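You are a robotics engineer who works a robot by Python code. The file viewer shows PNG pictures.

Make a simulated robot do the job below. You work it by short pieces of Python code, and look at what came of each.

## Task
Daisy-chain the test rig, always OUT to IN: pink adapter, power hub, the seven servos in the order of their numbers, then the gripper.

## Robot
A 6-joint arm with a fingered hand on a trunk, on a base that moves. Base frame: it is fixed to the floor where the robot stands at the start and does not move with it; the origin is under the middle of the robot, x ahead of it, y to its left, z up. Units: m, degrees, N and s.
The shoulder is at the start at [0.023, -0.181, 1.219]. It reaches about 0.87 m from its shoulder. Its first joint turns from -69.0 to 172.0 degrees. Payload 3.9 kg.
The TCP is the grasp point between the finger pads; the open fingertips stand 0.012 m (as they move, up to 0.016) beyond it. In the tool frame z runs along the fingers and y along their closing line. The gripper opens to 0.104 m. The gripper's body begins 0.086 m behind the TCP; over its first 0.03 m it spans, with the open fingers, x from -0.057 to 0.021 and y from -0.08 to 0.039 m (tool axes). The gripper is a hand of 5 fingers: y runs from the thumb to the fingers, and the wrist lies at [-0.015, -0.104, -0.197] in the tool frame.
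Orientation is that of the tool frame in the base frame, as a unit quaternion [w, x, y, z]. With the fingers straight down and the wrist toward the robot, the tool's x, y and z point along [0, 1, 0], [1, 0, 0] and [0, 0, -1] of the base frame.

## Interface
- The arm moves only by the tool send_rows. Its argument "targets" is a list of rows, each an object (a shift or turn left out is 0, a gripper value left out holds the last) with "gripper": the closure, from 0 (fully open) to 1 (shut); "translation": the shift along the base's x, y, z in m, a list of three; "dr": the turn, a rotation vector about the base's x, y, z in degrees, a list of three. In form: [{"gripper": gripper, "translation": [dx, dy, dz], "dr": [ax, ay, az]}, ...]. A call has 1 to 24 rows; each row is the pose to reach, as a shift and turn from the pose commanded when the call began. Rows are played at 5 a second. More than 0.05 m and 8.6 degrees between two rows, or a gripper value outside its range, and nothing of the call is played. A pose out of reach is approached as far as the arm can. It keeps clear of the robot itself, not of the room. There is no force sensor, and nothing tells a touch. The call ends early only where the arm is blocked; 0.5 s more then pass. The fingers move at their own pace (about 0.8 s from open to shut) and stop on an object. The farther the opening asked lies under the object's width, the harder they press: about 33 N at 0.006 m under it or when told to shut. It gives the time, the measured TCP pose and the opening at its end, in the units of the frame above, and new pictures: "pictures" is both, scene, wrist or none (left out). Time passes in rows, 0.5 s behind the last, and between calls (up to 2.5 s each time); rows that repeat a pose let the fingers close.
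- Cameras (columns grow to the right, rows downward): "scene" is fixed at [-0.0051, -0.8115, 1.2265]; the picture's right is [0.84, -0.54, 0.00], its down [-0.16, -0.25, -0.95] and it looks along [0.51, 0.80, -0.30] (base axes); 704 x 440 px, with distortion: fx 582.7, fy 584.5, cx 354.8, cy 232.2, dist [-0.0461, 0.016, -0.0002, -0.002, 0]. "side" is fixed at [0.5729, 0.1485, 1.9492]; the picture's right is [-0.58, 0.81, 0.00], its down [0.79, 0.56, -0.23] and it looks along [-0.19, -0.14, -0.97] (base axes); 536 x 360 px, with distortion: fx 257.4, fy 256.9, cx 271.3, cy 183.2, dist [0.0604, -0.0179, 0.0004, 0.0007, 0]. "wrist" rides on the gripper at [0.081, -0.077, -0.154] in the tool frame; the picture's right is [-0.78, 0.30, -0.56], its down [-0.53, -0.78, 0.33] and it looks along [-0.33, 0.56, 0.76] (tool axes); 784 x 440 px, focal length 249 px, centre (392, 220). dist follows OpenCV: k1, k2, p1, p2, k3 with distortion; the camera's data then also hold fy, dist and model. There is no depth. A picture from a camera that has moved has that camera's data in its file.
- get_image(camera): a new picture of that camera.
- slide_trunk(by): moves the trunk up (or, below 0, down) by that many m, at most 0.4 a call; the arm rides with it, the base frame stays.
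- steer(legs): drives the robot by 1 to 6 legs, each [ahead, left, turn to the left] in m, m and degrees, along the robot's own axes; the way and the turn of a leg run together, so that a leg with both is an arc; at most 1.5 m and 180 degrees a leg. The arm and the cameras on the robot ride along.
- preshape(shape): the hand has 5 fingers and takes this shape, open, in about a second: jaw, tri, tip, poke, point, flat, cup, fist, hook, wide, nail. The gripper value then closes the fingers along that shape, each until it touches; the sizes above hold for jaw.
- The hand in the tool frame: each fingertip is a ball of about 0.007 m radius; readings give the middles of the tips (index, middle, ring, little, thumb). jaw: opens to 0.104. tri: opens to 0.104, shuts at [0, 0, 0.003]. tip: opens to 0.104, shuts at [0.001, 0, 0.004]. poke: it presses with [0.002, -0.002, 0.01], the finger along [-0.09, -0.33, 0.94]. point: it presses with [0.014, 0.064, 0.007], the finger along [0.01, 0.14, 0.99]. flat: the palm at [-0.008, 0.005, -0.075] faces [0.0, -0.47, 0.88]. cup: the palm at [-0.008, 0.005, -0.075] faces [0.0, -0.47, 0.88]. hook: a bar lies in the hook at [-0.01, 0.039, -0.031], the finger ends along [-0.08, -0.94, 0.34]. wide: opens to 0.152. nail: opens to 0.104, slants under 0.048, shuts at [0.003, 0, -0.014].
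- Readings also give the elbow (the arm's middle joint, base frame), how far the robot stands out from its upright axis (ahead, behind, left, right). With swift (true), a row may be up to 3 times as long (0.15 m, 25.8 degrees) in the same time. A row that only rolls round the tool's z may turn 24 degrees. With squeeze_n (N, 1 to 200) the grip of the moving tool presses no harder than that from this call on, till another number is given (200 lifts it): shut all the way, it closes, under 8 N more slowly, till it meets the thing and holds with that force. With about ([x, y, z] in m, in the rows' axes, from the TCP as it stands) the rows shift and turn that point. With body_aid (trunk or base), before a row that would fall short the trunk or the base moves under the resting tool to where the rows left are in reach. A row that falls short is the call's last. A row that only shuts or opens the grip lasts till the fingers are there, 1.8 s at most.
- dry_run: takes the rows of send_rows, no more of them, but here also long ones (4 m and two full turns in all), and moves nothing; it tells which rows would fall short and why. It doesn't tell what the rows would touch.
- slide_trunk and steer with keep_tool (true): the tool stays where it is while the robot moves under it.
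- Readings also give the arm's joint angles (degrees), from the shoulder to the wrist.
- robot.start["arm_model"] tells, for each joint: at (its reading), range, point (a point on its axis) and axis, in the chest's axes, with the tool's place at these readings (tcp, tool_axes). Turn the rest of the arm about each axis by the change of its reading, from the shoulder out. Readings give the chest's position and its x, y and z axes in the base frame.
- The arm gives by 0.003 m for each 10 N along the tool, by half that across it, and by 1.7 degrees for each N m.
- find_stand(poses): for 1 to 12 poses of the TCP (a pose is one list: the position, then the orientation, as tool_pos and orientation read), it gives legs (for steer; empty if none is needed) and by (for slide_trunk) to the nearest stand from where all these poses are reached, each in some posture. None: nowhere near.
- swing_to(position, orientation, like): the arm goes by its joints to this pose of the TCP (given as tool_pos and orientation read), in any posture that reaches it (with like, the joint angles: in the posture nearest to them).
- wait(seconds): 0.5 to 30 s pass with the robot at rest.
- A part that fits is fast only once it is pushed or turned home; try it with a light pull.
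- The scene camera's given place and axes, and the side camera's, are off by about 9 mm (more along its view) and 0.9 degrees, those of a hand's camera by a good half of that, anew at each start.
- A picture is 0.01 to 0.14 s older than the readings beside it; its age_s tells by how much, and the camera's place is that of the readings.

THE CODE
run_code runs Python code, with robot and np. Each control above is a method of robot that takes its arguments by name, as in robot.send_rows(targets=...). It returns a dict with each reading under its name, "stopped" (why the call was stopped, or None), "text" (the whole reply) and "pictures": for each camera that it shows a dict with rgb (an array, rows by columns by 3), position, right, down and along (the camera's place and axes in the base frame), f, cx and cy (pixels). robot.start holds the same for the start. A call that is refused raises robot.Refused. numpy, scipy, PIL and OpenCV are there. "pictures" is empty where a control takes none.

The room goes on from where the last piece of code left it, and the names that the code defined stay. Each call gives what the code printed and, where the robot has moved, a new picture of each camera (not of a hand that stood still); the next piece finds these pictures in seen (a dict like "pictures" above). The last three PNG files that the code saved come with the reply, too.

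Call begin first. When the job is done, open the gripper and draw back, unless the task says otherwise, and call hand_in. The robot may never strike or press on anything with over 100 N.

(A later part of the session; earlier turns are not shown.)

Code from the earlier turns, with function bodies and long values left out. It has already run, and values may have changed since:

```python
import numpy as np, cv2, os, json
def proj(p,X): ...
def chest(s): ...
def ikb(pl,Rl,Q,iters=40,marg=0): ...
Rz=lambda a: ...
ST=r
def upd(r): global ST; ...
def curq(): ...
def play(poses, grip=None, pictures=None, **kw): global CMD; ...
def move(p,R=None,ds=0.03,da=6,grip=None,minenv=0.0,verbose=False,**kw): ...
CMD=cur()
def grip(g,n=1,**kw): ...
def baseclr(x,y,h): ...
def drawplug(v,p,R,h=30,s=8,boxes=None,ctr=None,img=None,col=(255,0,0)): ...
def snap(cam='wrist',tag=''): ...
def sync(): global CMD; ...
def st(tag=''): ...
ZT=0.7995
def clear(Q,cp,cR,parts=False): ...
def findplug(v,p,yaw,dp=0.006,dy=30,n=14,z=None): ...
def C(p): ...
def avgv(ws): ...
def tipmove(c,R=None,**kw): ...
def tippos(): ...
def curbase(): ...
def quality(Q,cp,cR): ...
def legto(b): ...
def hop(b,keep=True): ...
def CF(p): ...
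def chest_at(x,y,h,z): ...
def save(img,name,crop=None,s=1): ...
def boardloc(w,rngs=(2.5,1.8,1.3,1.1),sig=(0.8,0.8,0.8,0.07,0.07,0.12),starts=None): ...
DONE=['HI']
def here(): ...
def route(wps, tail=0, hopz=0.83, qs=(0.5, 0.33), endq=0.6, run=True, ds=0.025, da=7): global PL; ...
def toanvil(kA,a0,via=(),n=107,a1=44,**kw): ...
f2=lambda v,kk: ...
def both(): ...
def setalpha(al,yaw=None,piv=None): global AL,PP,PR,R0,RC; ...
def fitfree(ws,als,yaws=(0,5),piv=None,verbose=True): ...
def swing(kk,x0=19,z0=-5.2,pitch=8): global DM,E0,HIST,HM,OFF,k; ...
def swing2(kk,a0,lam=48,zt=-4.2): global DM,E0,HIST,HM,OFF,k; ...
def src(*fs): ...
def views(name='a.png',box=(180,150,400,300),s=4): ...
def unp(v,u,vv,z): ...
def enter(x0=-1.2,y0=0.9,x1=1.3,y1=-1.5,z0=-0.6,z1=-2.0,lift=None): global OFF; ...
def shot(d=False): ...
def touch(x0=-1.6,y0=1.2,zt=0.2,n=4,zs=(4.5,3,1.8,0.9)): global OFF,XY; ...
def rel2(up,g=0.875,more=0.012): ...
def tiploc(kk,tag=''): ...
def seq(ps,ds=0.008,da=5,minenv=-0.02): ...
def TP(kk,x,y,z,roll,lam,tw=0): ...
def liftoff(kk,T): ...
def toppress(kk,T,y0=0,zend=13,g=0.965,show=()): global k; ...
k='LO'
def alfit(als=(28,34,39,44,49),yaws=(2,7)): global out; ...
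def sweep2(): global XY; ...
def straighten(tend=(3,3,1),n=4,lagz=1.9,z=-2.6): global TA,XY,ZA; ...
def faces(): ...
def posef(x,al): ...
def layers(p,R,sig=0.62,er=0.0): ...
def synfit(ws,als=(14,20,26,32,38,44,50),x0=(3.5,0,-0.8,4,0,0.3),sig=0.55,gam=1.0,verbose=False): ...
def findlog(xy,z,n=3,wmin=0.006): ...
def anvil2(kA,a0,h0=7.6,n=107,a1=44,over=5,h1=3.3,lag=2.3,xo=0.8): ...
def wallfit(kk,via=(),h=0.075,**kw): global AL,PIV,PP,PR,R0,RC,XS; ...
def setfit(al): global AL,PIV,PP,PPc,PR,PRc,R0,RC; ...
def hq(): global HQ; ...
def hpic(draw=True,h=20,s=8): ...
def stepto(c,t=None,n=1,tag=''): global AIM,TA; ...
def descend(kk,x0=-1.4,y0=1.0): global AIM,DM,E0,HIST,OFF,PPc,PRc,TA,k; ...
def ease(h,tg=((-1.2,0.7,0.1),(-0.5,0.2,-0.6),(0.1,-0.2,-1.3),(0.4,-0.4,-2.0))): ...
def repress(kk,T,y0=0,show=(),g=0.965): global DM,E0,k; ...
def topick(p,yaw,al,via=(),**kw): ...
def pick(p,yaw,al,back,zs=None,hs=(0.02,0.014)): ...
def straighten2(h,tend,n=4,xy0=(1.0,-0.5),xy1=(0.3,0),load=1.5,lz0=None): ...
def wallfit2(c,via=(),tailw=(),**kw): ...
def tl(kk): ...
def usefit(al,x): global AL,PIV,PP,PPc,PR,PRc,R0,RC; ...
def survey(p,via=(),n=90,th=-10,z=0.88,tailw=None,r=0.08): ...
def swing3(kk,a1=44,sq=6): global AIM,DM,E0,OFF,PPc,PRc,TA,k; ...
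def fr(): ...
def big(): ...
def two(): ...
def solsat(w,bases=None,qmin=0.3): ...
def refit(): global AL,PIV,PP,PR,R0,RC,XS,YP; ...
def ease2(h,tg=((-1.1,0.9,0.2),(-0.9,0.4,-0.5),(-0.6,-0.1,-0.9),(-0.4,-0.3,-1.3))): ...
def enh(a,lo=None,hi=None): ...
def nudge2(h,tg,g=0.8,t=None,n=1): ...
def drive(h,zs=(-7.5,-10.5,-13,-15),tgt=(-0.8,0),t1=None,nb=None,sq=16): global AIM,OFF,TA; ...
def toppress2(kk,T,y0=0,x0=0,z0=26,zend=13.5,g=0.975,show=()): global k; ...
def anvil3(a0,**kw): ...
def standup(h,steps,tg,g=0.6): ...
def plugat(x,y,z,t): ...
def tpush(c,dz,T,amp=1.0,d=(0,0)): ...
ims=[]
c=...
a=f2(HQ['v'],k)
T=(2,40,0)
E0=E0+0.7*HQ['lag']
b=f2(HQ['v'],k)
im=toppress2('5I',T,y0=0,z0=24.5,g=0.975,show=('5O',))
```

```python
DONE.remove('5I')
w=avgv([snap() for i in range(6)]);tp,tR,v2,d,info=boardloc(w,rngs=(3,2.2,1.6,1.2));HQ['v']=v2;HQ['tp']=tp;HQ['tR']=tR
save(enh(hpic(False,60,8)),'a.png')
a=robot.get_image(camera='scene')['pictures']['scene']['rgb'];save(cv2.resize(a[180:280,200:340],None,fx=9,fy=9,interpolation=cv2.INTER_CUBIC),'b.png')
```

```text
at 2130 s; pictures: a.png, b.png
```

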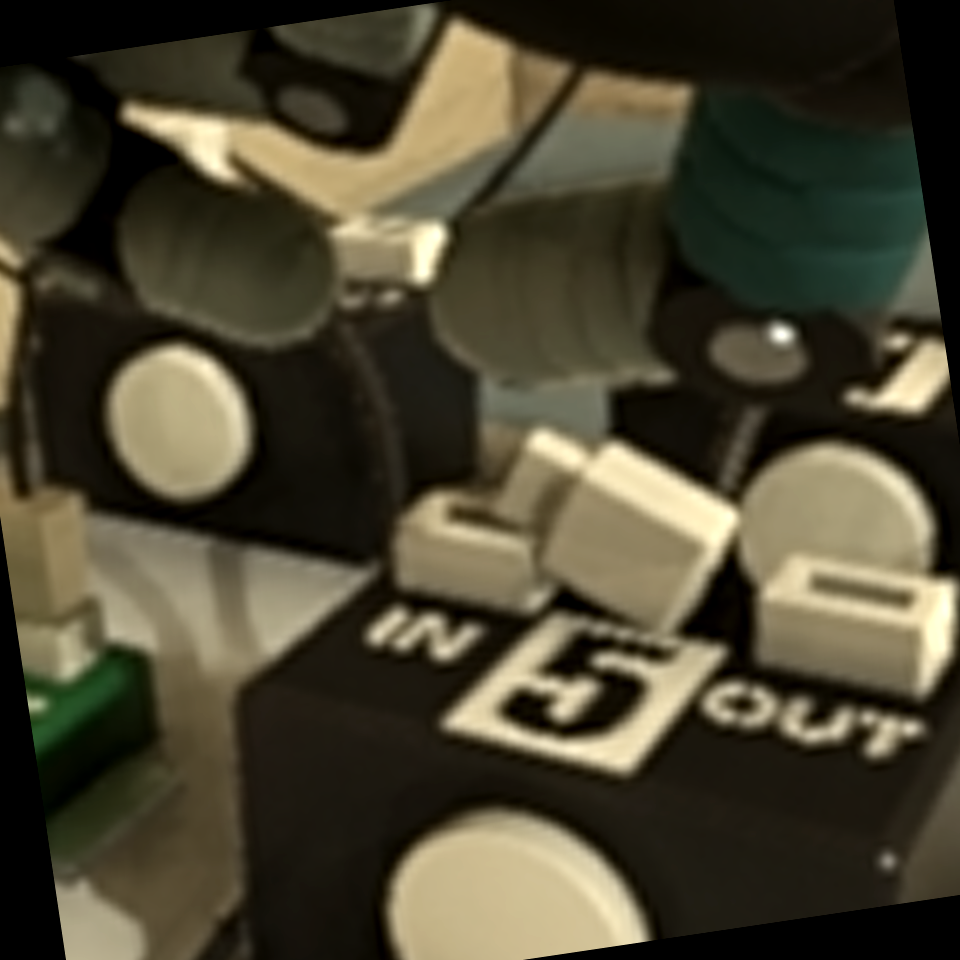

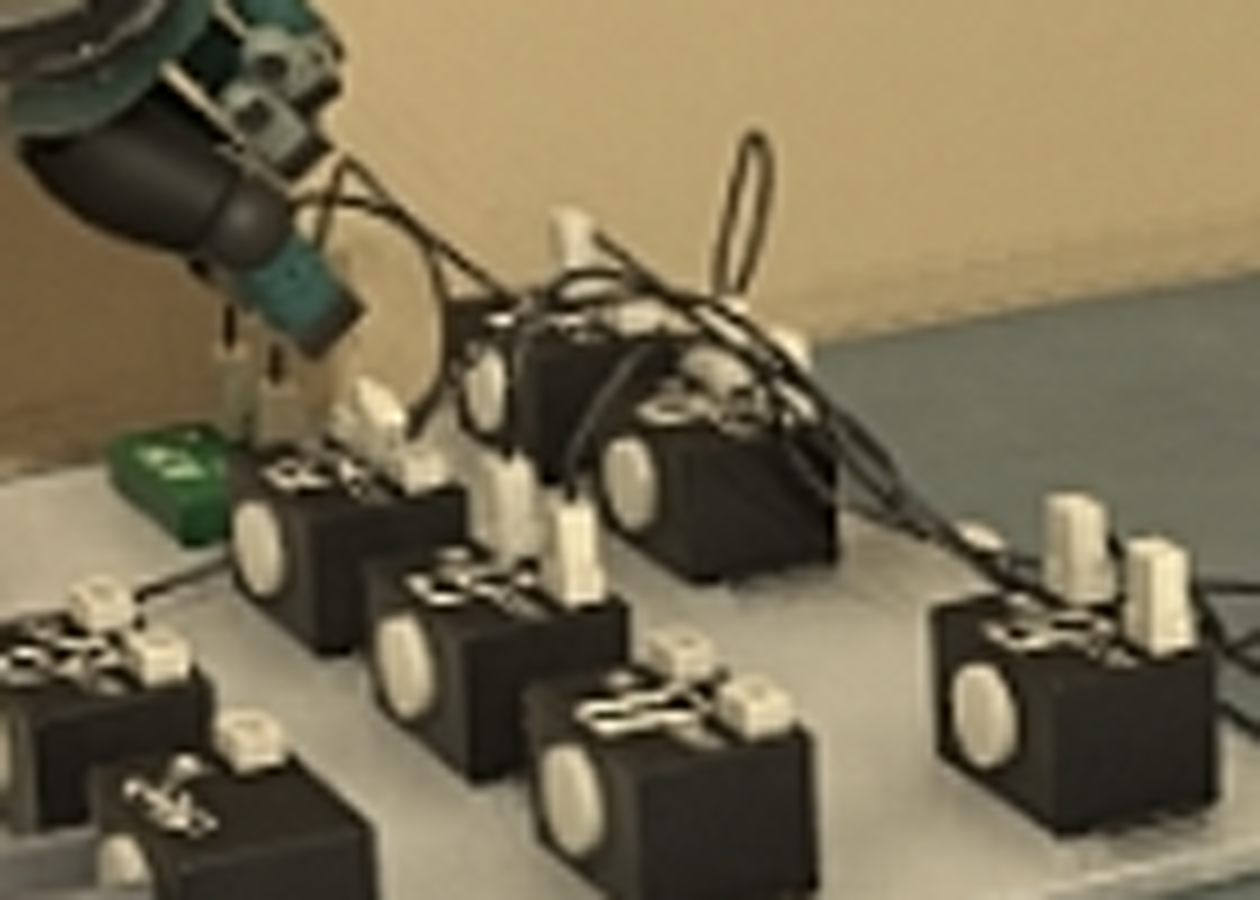

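```python
move(CMD[0]+[-0.005,0,0.07],ds=0.012)
s_=CF(robot.get_image(camera='scene')['pictures']['scene']);p=unp(s_,353,241,ZT+0.004);print(p)
v,im=survey(p,via=[[0.47,0.27,1.0,165,20],[0.60,0.20,0.99,110,0]],n=70,th=-12,z=0.875,tailw=[[p[0],p[1],0.807,45,-12]],r=0.06)
p,yaw,s_=findplug(v,p,30,0.005,30);print(np.round(p,4),yaw,s_);save(np.hstack([im,cv2.resize(drawplug(v,p,Rz(yaw),h=26,s=7),im.shape[:2])]),'a.png')
```

```text
[0.6486 0.2218 0.8035]
no plan
cover [749 831 897 890 792 687 583 573 571 553 505 447 398 364 344 318 271 127]
hop 1 362 294 reach 16 of 17
hop 2 700 67 reach 17 of 17
hop 3 700 55 reach 17 of 17
base [-0.25 -0.1  67.3   1.25] poses 0 3 u 1.3 [ 36.  18.  76.   3. -60. -39.] [ 48.  31.  66.  21. -73. -28.]
base [-0.1   0.02 56.73  1.25] poses 3 10 u 1.3 [ 26.  19. 112.  14. -94. -20.] [ 30.  31.  88.   8. -87.  39.]
base [-0.05  0.16 46.9   1.25] poses 10 17 u 0.47 [ 12.  43. 109.  21. -87.  45.] [ 25.  16.  66. -22. -78.  93.]
planned in 38 s
hop to [-0.094  0.015 56.3    1.25 ] want [-0.095  0.017 56.73   1.25 ] u 0.94 tool moved [-0.7 -5.2  0.4] q [ 26.  18. 112.  13. -95. -20.]
hop to [-0.048  0.161 46.9    1.25 ] want [-0.046  0.163 46.896  1.25 ] u 0.94 tool moved [ 2.3 -1.  -1.8] q [ 12.  43. 110.  21. -87.  46.]
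[0.6507 0.2197 0.8033] 48.217464281141744 39.81473261867465
at 2147 s; pictures: scene, wrist, side, a.png
```

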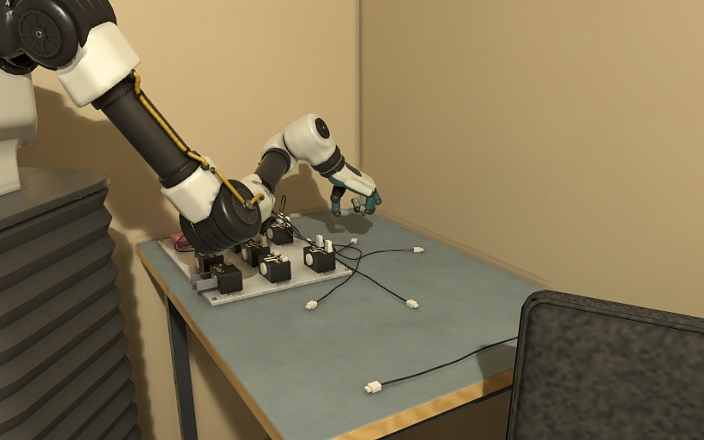

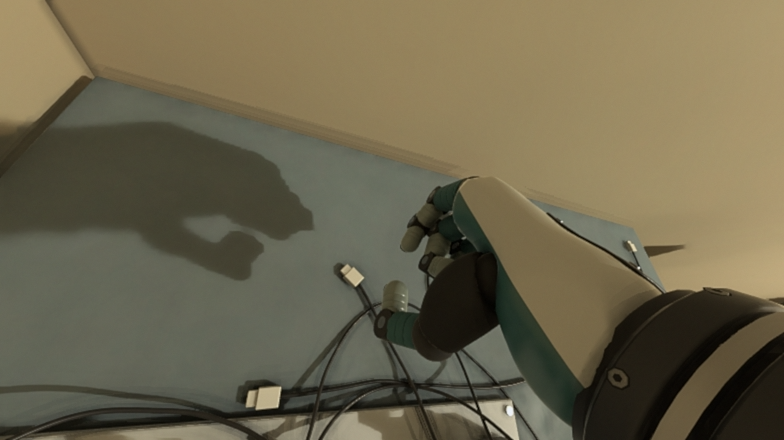

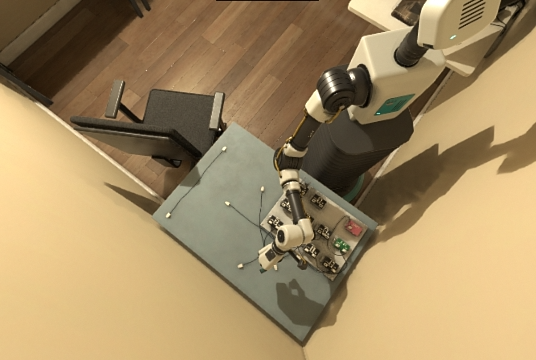

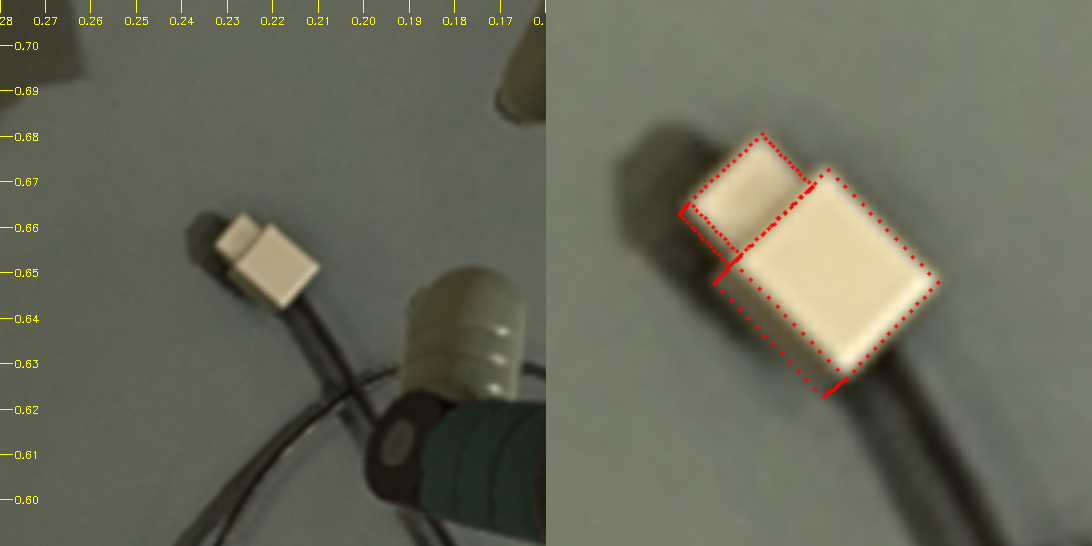

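```python
p,yaw,s_,a=topick(p,yaw,12)
p,yaw,im=pick(p,yaw,12,back=0.0017);save(np.hstack([a,im]),'a.png')
```

```text
base [-0.05  0.16 46.9   1.25] poses 0 6 u 0.51 [ 15.  28.  91.  -2. -79.  70.] [ 25.  18.  75. -19. -84.  87.]
planned in 5 s
[0.6508 0.2203 0.8033] 48.3 50
plug [0.6503 0.2192 0.8033] 48.8 spread [0.07 0.16 0.  ] scores [58, 71] bias [-2.  -0.3  0.6]
down dp [-2.3 -0.5 -0.8] w 0.025 [0.0033, 0.0193, -0.0143] [0.0033, -0.0197, -0.0147]
tip mid rel plug [-1.3 -0.3  5. ] 48.7 66
shut dp [0.2 0.  0.9] w 0.0093 [0.0033, 0.0112, -0.0141] [0.0033, -0.011, -0.0164]
up dp [1.5 0.  0.5] w 0.0088 [0.0033, 0.0112, -0.0141] [0.0022, -0.0125, -0.016]
at 2155 s; pictures: scene, wrist, side, a.png
```

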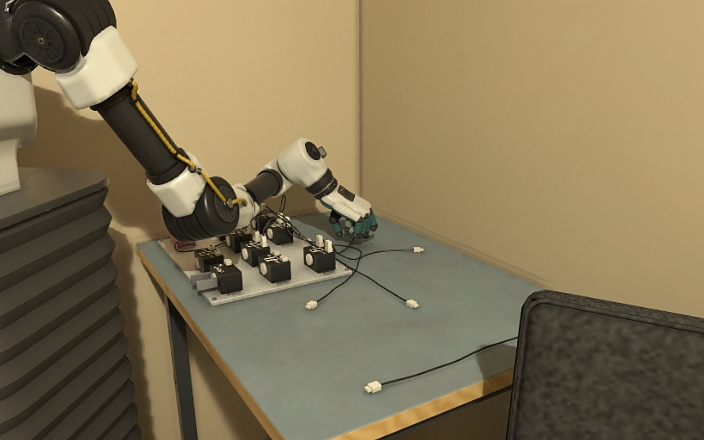

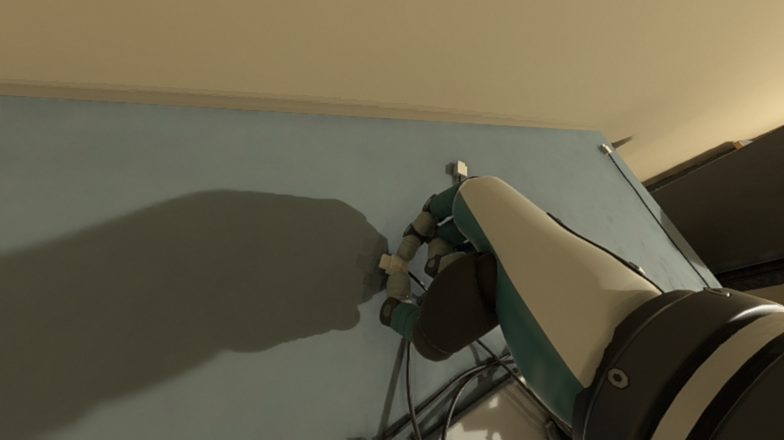

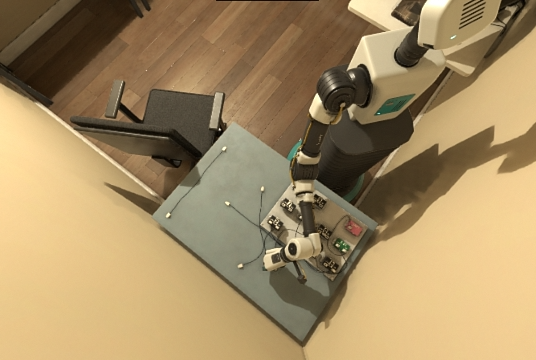

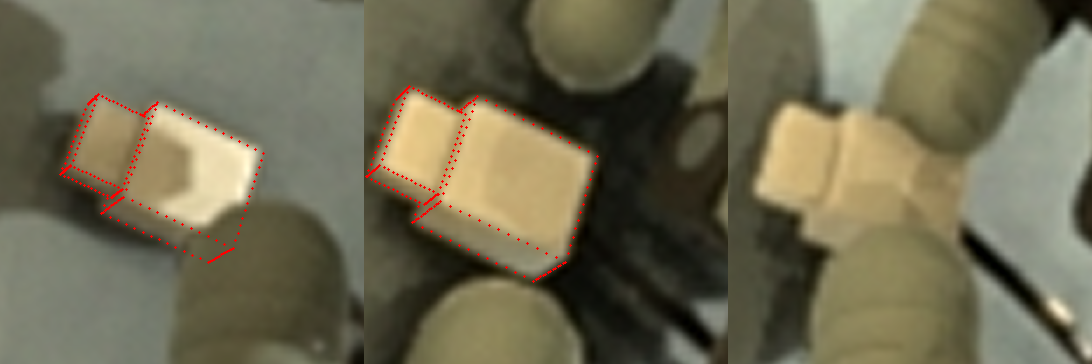

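```python
route([[0.645,0.215,0.88,52,-12],[0.61,0.24,1.0,65,-12],[0.52,0.28,1.11,80,-12],[0.45,0.31,1.17,89,-12]],hopz=0.87);st('over')
a=robot.get_image(camera='scene')['pictures']['scene']['rgb'];save(cv2.resize(a[60:280,180:400],None,fx=5,fy=5,interpolation=cv2.INTER_CUBIC),'b.png')
```

```text
base [-0.05  0.16 46.9   1.25] poses 0 5 u 0.98 [ 24.  18.  71. -19. -79.  89.] [  25.   22.   98.  -11. -100.   70.]
base [-0.12 -0.02 54.8   1.33] poses 5 14 u 0.9 [ 51.  13.  36. -26. -69.  84.] [  49.   -2.   86.  -26. -102.   48.]
planned in 7 s
hop to [-0.126 -0.021 55.     1.328] want [-0.124 -0.02  54.802  1.33 ] u 0.94 tool moved [-2.4  0.7 -1.3] q [ 50.  13.  38. -26. -70.  84.]
over dp [-1.5 -2.7  0.6] w 0.0079 [0.0032, 0.0104, -0.0127] [0.003, -0.0125, -0.0145]
at 2170 s; pictures: scene, wrist, side, b.png
```

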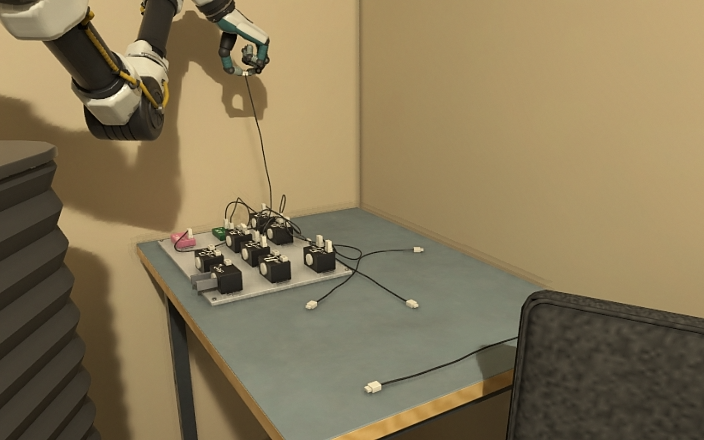

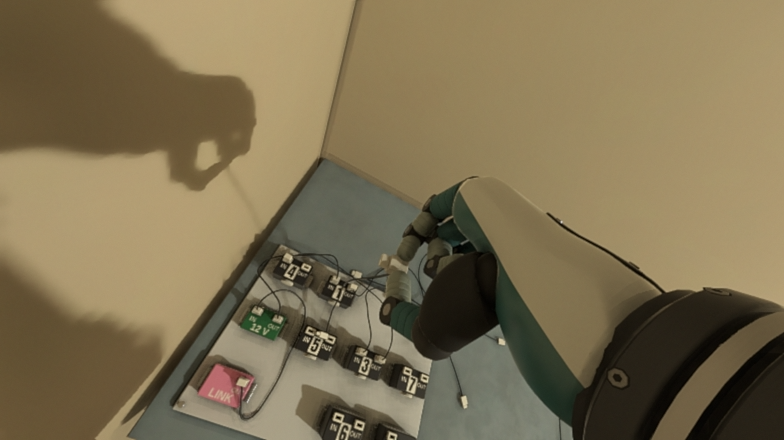

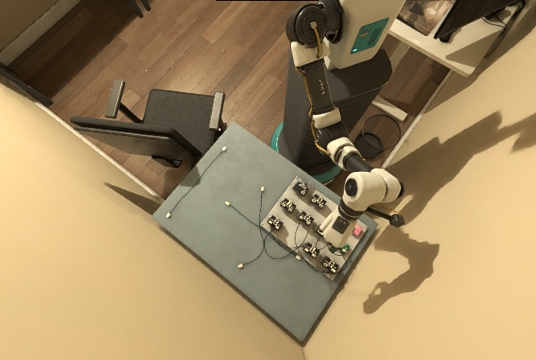

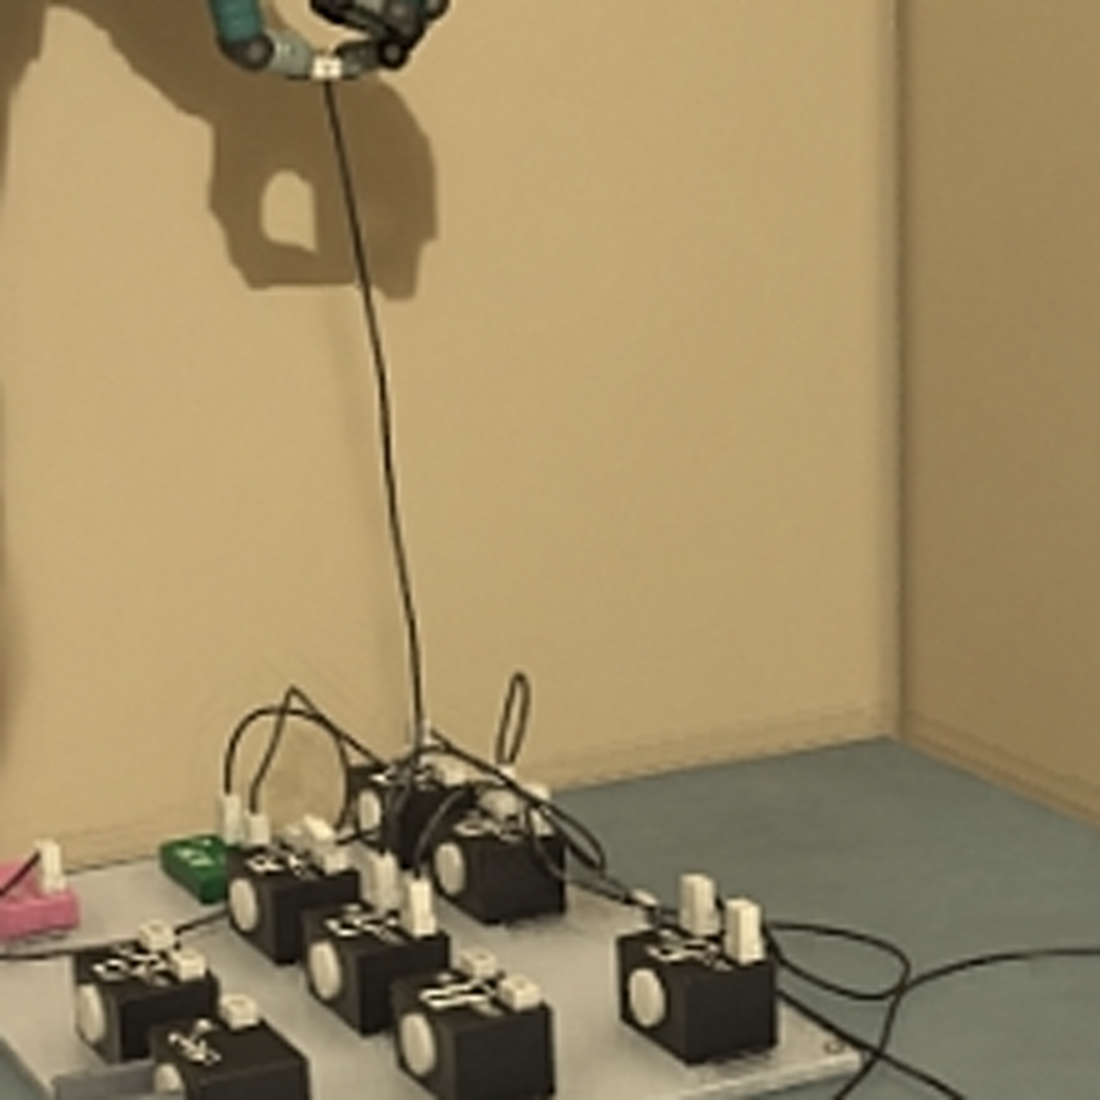

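```python
route([[0.44,0.31,1.22,89,-12],[0.44,0.31,1.27,89,-12],[0.44,0.31,1.345,89,-12]],hopz=0.87);st('up')
a=robot.get_image(camera='scene')['pictures']['scene']['rgb'];a1=cv2.resize(a[130:280,180:400],None,fx=4,fy=4,interpolation=cv2.INTER_CUBIC)
save(a1,'a.png')
```

```text
base [-0.13 -0.02 55.    1.33] poses 0 0 u 0.88 [  49.   -2.   86.  -26. -103.   48.] [  49.   -2.   86.  -26. -103.   48.]
base [-0.21 -0.11 67.61  1.33] poses 0 7 u 1.2 [ 61.  16.  58. -17. -90.  57.] [ 85.  13.  45. -23. -98.  50.]
planned in 5 s
hop to [-0.216 -0.115 67.2    1.328] want [-0.211 -0.115 67.612  1.328] u 0.94 tool moved [ 2.1 -3.1  0. ] q [ 61.  15.  59. -17. -90.  56.]
up dp [ 0.8 -1.3  0.4] w 0.0075 [0.0041, 0.0095, -0.012] [0.0019, -0.0125, -0.015]
at 2177 s; pictures: scene, wrist, side, a.png
```

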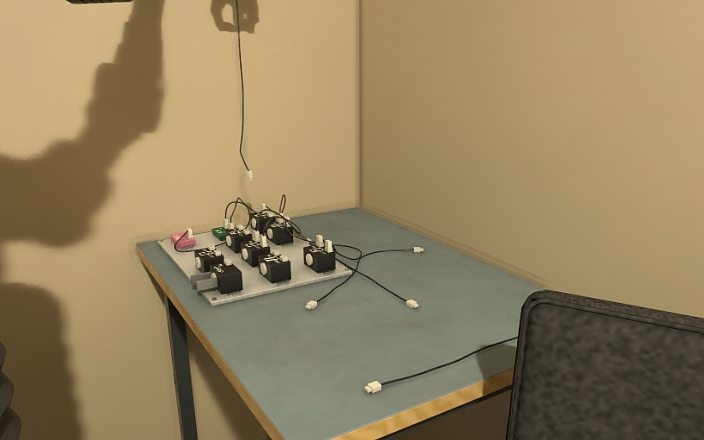

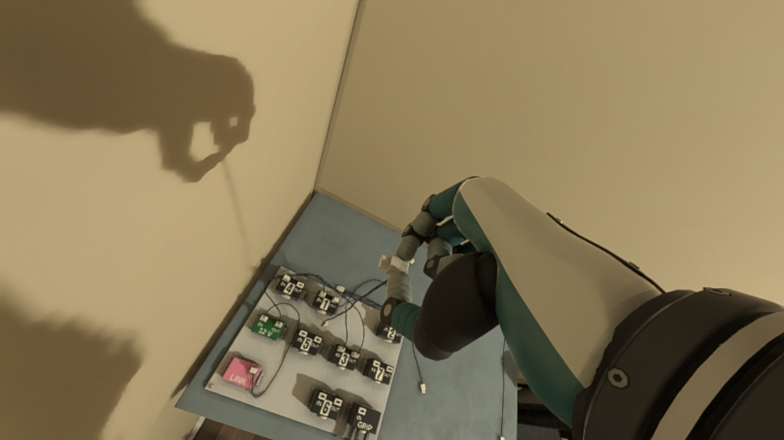

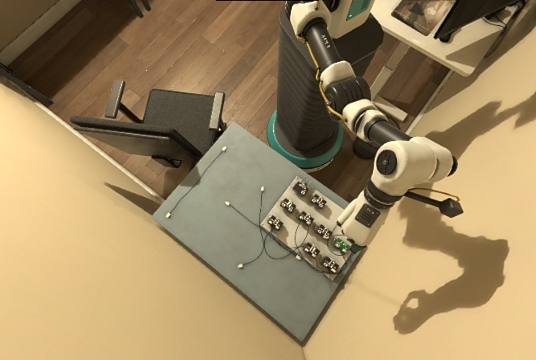

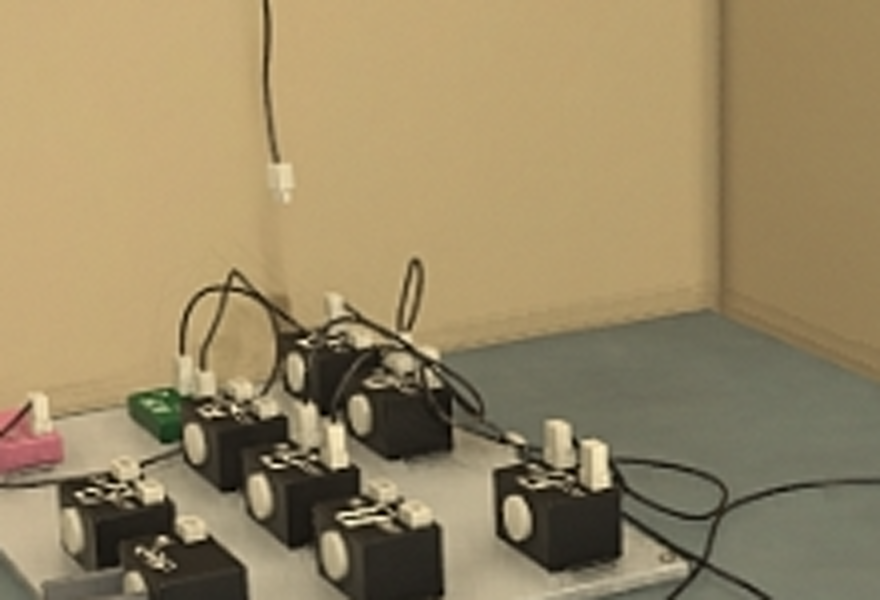

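```python
route([[0.56,0.30,1.345,89,-12],[0.675,0.29,1.32,89,-12],[0.675,0.29,1.215,89,-12]],hopz=0.87);robot.wait(seconds=3);st('over')
a=avgv([robot.get_image(camera='scene')['pictures']['scene'] for i in range(3)])['rgb'].astype(np.uint8);save(cv2.resize(a[180:260,310:410],None,fx=10,fy=10,interpolation=cv2.INTER_CUBIC),'a.png')
w=avgv([snap() for i in range(3)]);u=proj(C(w),np.array([[0.68,0.28,0.83]]))[0].astype(int);print(u);save(cv2.resize(w['rgb'][max(0,u[1]-50):u[1]+50,u[0]-60:u[0]+60].astype(np.uint8),None,fx=8,fy=8,interpolation=cv2.INTER_CUBIC),'b.png')
```

```text
base [-0.22 -0.12 67.2   1.33] poses 0 1 u 0.93 [ 85.  13.  45. -23. -98.  50.] [ 90.  15.  34. -22. -91.  50.]
base [-0.11 -0.09 54.73  1.33] poses 1 4 u 0.66 [  81.   -5.   55.  -28. -104.   50.] [ 94.   3.  25. -23. -87.  52.]
base [-0.03 -0.02 41.27  1.33] poses 4 11 u 0.65 [  78.  -14.   61.  -27. -106.   43.] [ 74.  -4.  41. -19. -81.  47.]
planned in 9 s
hop to [-0.109 -0.095 54.9    1.329] want [-0.111 -0.093 54.727  1.328] u 0.71 tool moved [-0.4 -4.   1.2] q [  80.   -6.   57.  -29. -105.   49.]
hop to [-0.03  -0.016 41.3    1.329] want [-0.028 -0.019 41.268  1.33 ] u 0.59 tool moved [ 2.2  0.3 -1.4] q [  78.  -14.   61.  -28. -106.   43.]
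over dp [-3.4  0.2 -0.1] w 0.0081 [0.0026, 0.0098, -0.014] [0.002, -0.0129, -0.0154]
[325 322]
at 2198 s; pictures: scene, wrist, side, a.png, b.png
```

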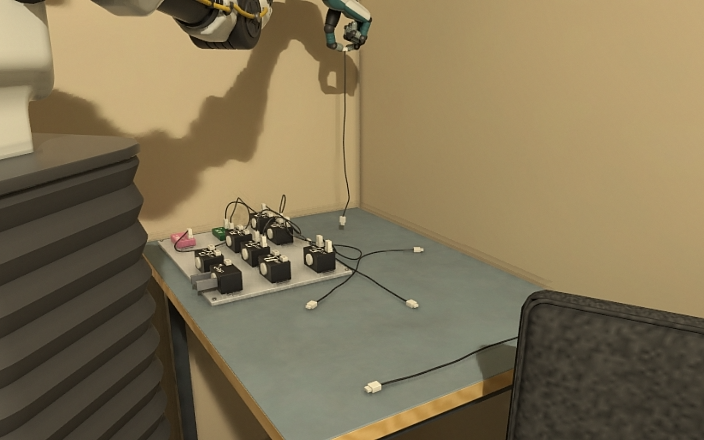

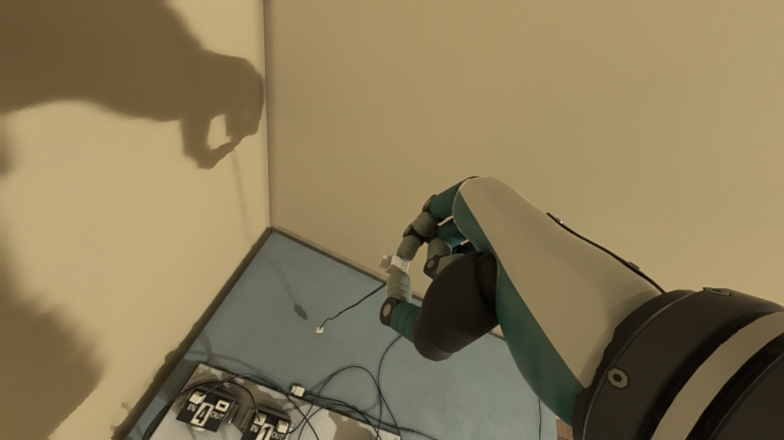

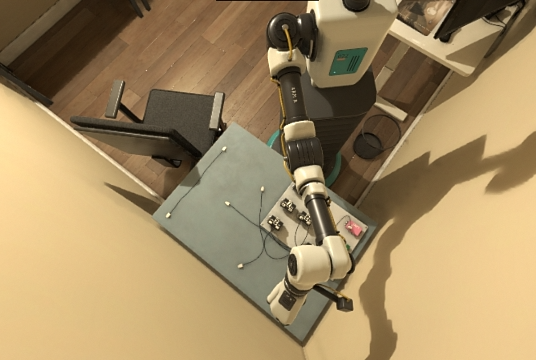

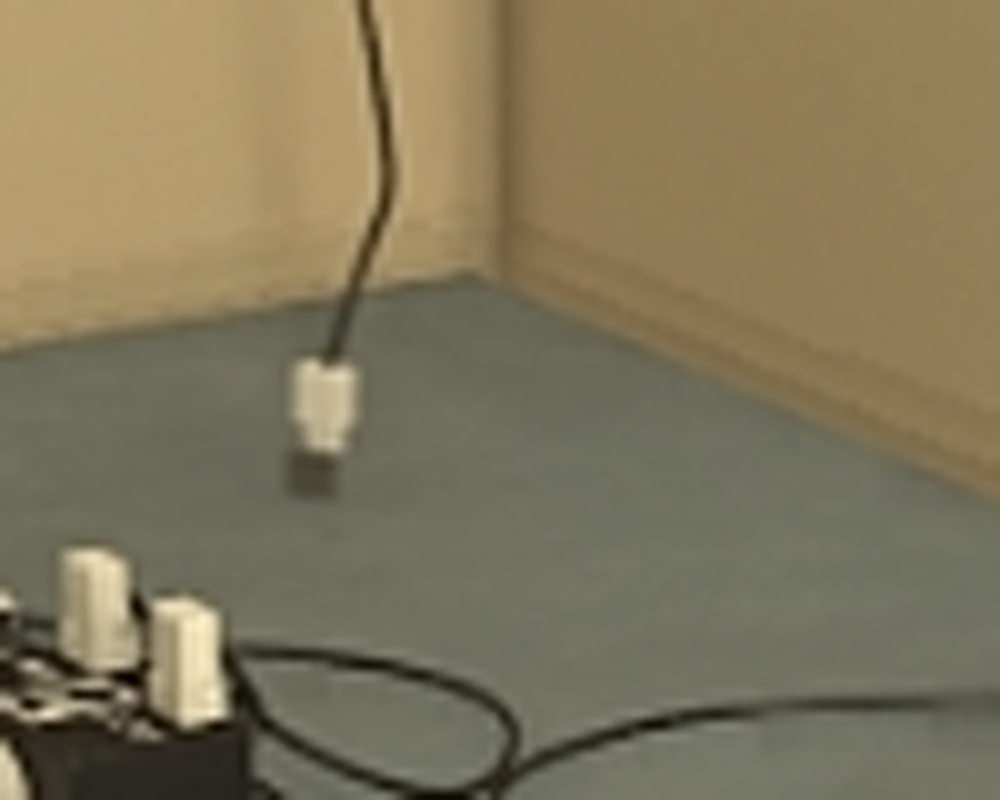

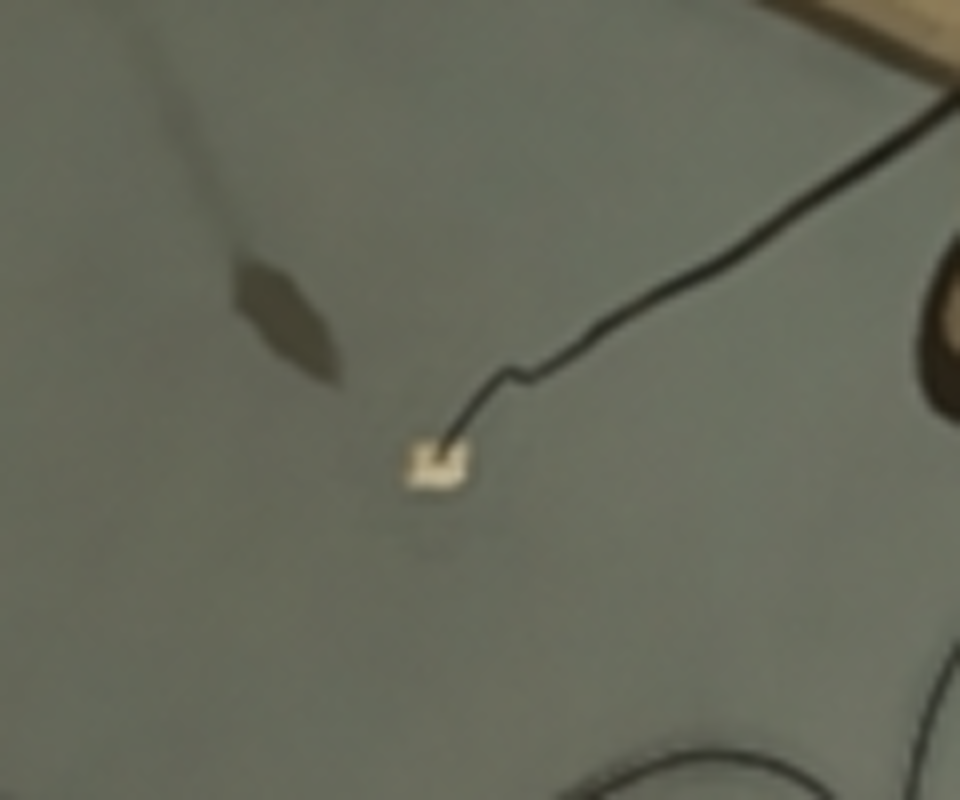

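```python
R=CMD[1];t0=tippos()
for d in ([0.005,0,-0.02],[0,-0.005,-0.032],[-0.015,-0.02,-0.044],[-0.045,-0.05,-0.062],[-0.085,-0.08,-0.11],[-0.115,-0.10,-0.17]):
    tipmove(t0+d,R,ds=0.008)
route([[0.48,0.12,0.99,89,-12]],hopz=0.87);st('drawn')
a=robot.get_image(camera='scene')['pictures']['scene']['rgb'];save(cv2.resize(a[170:300,270:440],None,fx=7,fy=7,interpolation=cv2.INTER_CUBIC),'b.png')
```

```text
no start
cover [740 718 713 708 692]
no start
planned in 13 s
Traceback (most recent call last):
  File "code390", line 4, in <module>
    route([[0.48,0.12,0.99,89,-12]],hopz=0.87);st('drawn')
    ~~~~~^^^^^^^^^^^^^^^^^^^^^^^^^^^^^^^^^^^^^
RuntimeError: no plan
at 2208 s; pictures: scene, wrist, side
```

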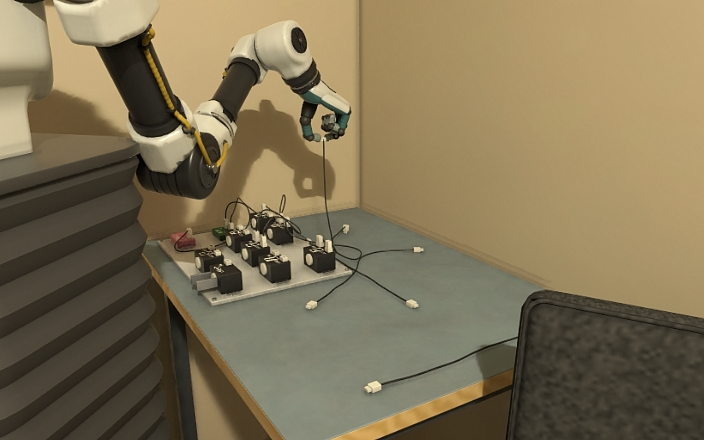

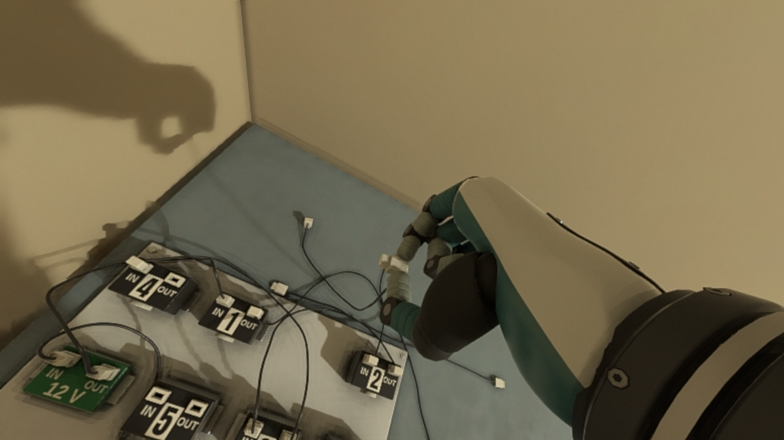

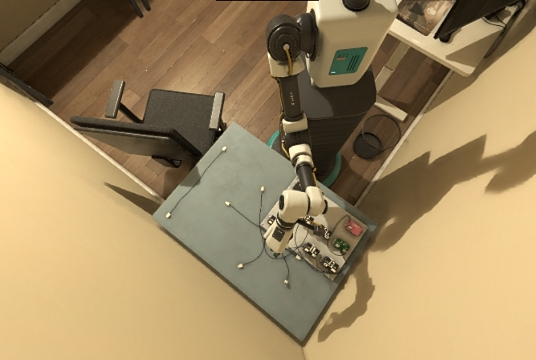

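```python
print(curq(),curbase(),np.round(here(),3),quality(curq()[None],*chest(ST)));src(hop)
env,slf=clear(curq()[None],*chest(ST),True);print(np.round(env,3),np.round(slf,3))
```

```text
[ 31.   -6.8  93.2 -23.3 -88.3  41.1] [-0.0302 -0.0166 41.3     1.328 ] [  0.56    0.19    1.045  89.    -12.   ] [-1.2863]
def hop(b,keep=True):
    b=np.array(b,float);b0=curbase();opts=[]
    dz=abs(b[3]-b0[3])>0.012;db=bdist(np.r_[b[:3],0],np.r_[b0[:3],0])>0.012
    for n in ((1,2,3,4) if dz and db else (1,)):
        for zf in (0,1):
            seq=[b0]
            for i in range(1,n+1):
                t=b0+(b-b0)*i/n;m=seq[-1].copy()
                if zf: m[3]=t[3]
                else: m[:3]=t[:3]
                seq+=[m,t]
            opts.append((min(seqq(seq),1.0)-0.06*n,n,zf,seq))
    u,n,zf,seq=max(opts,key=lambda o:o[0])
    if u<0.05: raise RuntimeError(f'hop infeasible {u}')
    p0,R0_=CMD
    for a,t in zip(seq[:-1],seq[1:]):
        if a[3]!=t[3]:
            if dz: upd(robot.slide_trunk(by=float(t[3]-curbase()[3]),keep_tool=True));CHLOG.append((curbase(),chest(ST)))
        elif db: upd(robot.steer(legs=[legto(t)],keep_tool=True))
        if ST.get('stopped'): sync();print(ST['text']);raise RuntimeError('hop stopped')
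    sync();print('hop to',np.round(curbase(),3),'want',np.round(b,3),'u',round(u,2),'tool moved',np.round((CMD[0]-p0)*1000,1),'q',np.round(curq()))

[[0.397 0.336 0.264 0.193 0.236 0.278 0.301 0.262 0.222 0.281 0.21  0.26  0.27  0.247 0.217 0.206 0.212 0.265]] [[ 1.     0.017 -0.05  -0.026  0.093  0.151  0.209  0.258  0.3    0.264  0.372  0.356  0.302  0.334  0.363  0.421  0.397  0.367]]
at 2208 s; pictures: none, as the robot has not moved
```

```python
b0=curbase();b=np.array([-0.111,-0.093,58,b0[3]]);q=curq();p_,R_=CMD
for s in np.linspace(0,1,6):
    bb=b0+(b-b0)*s;cp,cR=chest_at(*bb);Q,e=ikb(((p_-cp)@cR)[None],(cR.T@R_)[None],q[None],30);q=Q[0];env,slf=clear(Q,cp,cR,True);print(np.round(q),np.round(slf.min(),3),np.round(env.min(),3),e,baseclr(*bb[:3]) if False else '')
upd(robot.steer(legs=[legto(b)],keep_tool=True));print(ST.get('stopped'));sync();print(curq(),curbase(),quality(curq()[None],*chest(ST)))
```

```text
[ 31.  -6.  93. -22. -88.  41.] -0.046 0.193 [0.0001] 
[ 33.  -1.  90. -19. -88.  45.] -0.024 0.197 [0.] 
[ 34.   3.  87. -17. -88.  48.] -0.003 0.201 [0.] 
[ 35.   8.  85. -14. -87.  50.] 0.018 0.201 [0.] 
[ 36.  12.  82. -11. -86.  53.] 0.039 0.201 [0.] 
[ 37.  17.  78.  -9. -85.  55.] 0.058 0.201 [0.] 
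None
[ 36.5  16.1  79.7  -9.4 -85.1  55. ] [-0.1035 -0.0899 57.4     1.328 ] [1.3]
at 2212 s; pictures: scene, wrist, side
```

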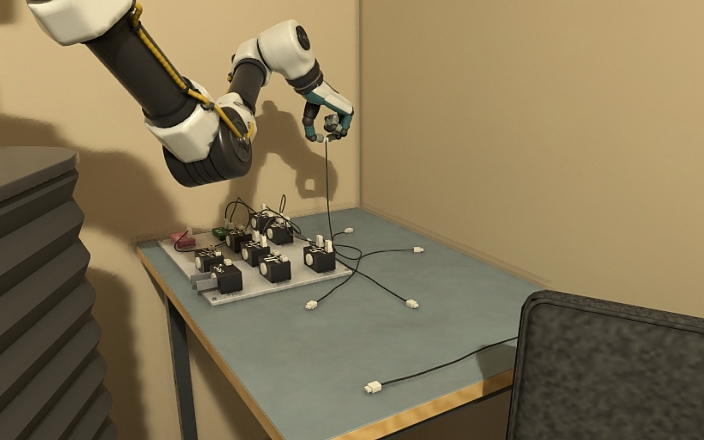

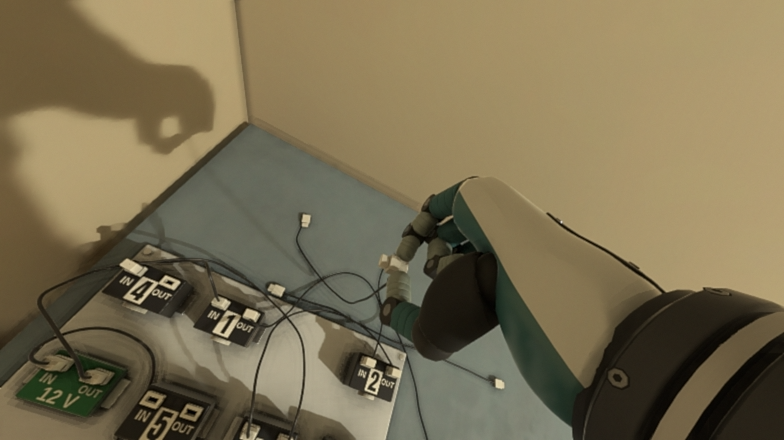

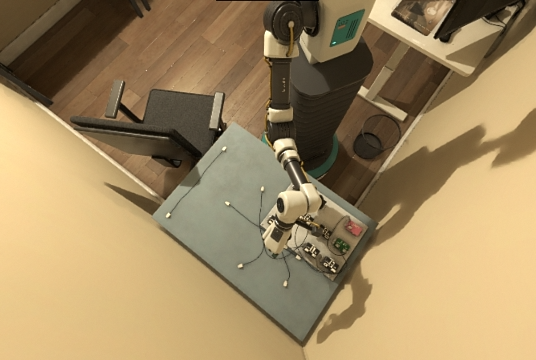

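```python
toanvil('7O',12,via=[[0.52,0.10,0.97,89,-12],[0.46,0.075,0.91,89,-12]],n=89,hopz=0.86);st('at anvil')
w=snap();save(cv2.resize(w['rgb'][140:400,270:530].astype(np.uint8),None,fx=3.5,fy=3.5,interpolation=cv2.INTER_CUBIC),'a.png')
a=robot.get_image(camera='scene')['pictures']['scene']['rgb'];save(cv2.resize(a[190:300,220:380],None,fx=7,fy=7,interpolation=cv2.INTER_CUBIC),'b.png')
```

```text
base [-0.1  -0.09 57.4   1.33] poses 0 15 u 0.65 [ 36.  17.  79.  -9. -85.  55.] [-14.  18. 101.  -9. -37.  91.]
planned in 8 s
at anvil dp [ 0.1 -0.2 -0.9] w 0.0077 [0.0044, 0.0099, -0.0138] [0.0019, -0.0128, -0.0157]
at 2217 s; pictures: scene, wrist, side, a.png, b.png
```

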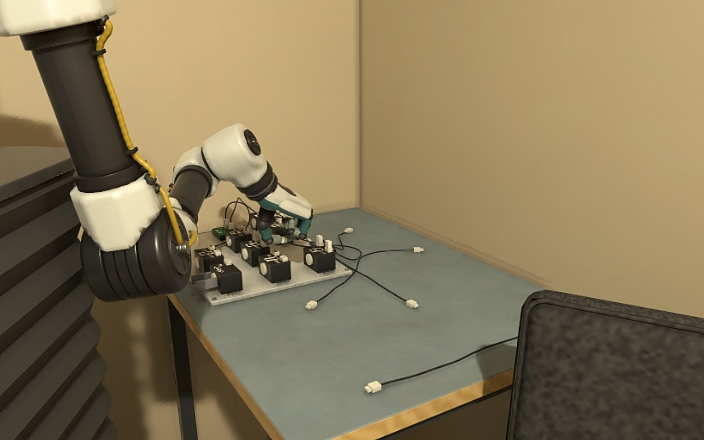

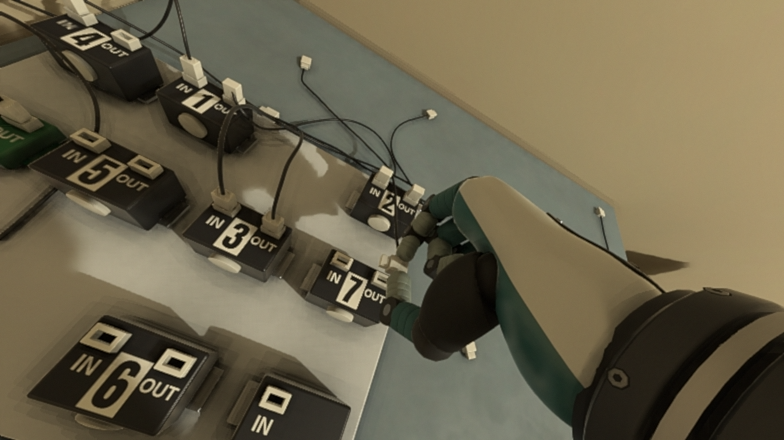

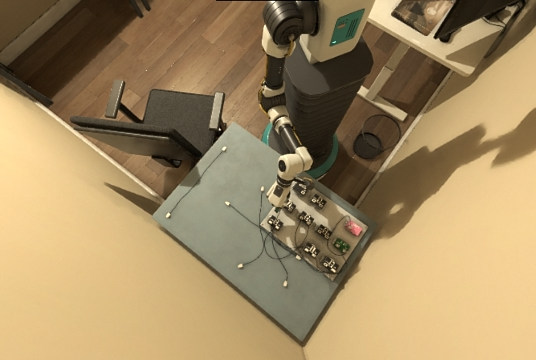

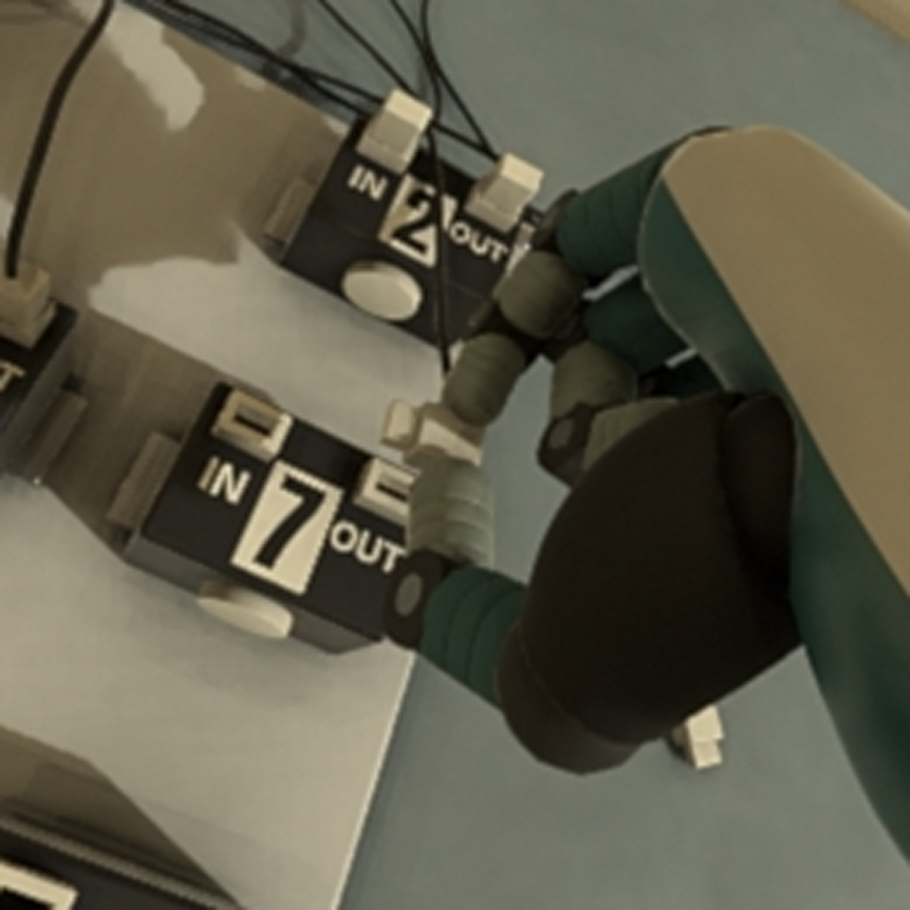

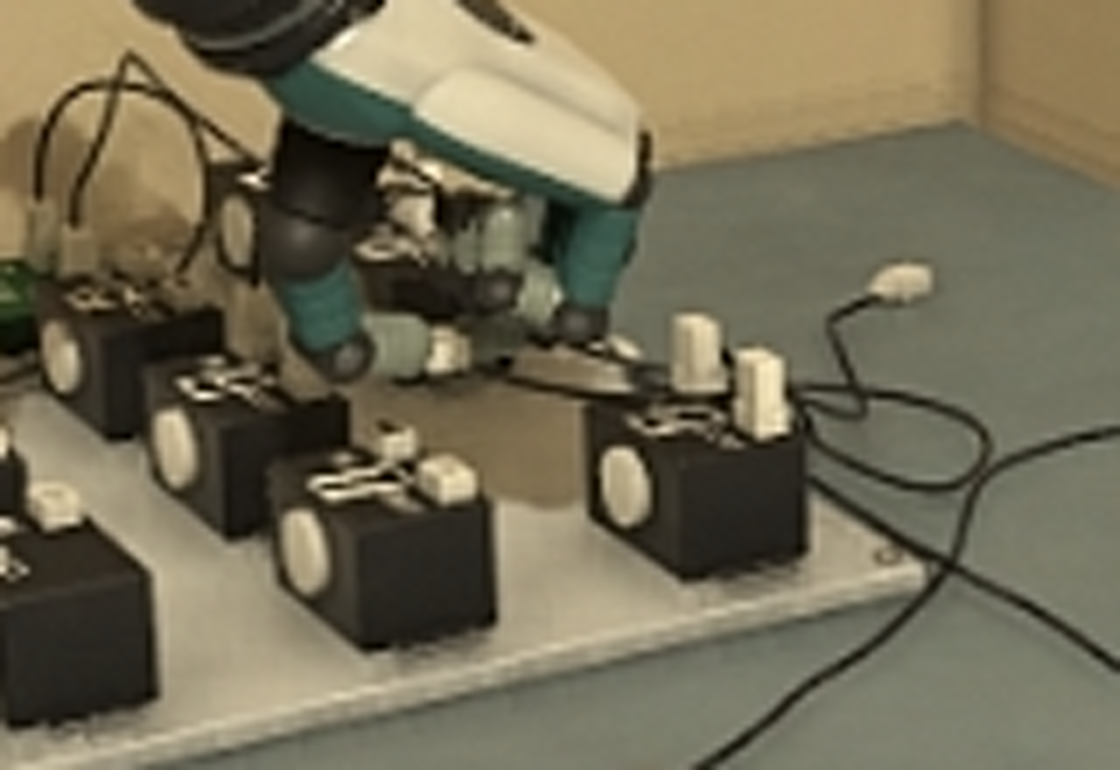

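```python
im=anvil3(12,xo=0.5,h1=4.3,over=2);save(im,'a.png')
```

```text
loc e [0.5 1.  0.2] d [-0.5 -0.4 -0.5  0.   0.  -0. ] (118, 145, array([0.08, 0.09, 0.23, 0.06, 0.08, 0.03]))
loc e [1.3 1.  0.2] d [-0.2 -0.  -0.2  0.  -0.  -0. ] (94, 119, array([0.08, 0.08, 0.24, 0.06, 0.08, 0.03]))
loc e [ 1.2 -1.2  3.5] d [ 0.5 -1.5  0.2  0.   0.1  0.1] (122, 151, array([0.1 , 0.11, 0.26, 0.07, 0.1 , 0.03]))
tip mid over rim [ 0.3 -2.7  7.7] lag 3.3 0.0085
loc e [ 1.2 -0.8  5.9] d [ 1.2 -0.6 -0.3 -0.   0.1  0. ] (102, 133, array([0.12, 0.17, 0.24, 0.06, 0.09, 0.04]))
tip mid over rim [ 0.3 -2.3  6.7] lag 5.7 0.0088
lifted dp [ 0.2 -0.4  0.2] w 0.0066 [0.0031, 0.0103, -0.0127] [0.0025, -0.0119, -0.0148]
at 2226 s; pictures: scene, wrist, side, a.png
```

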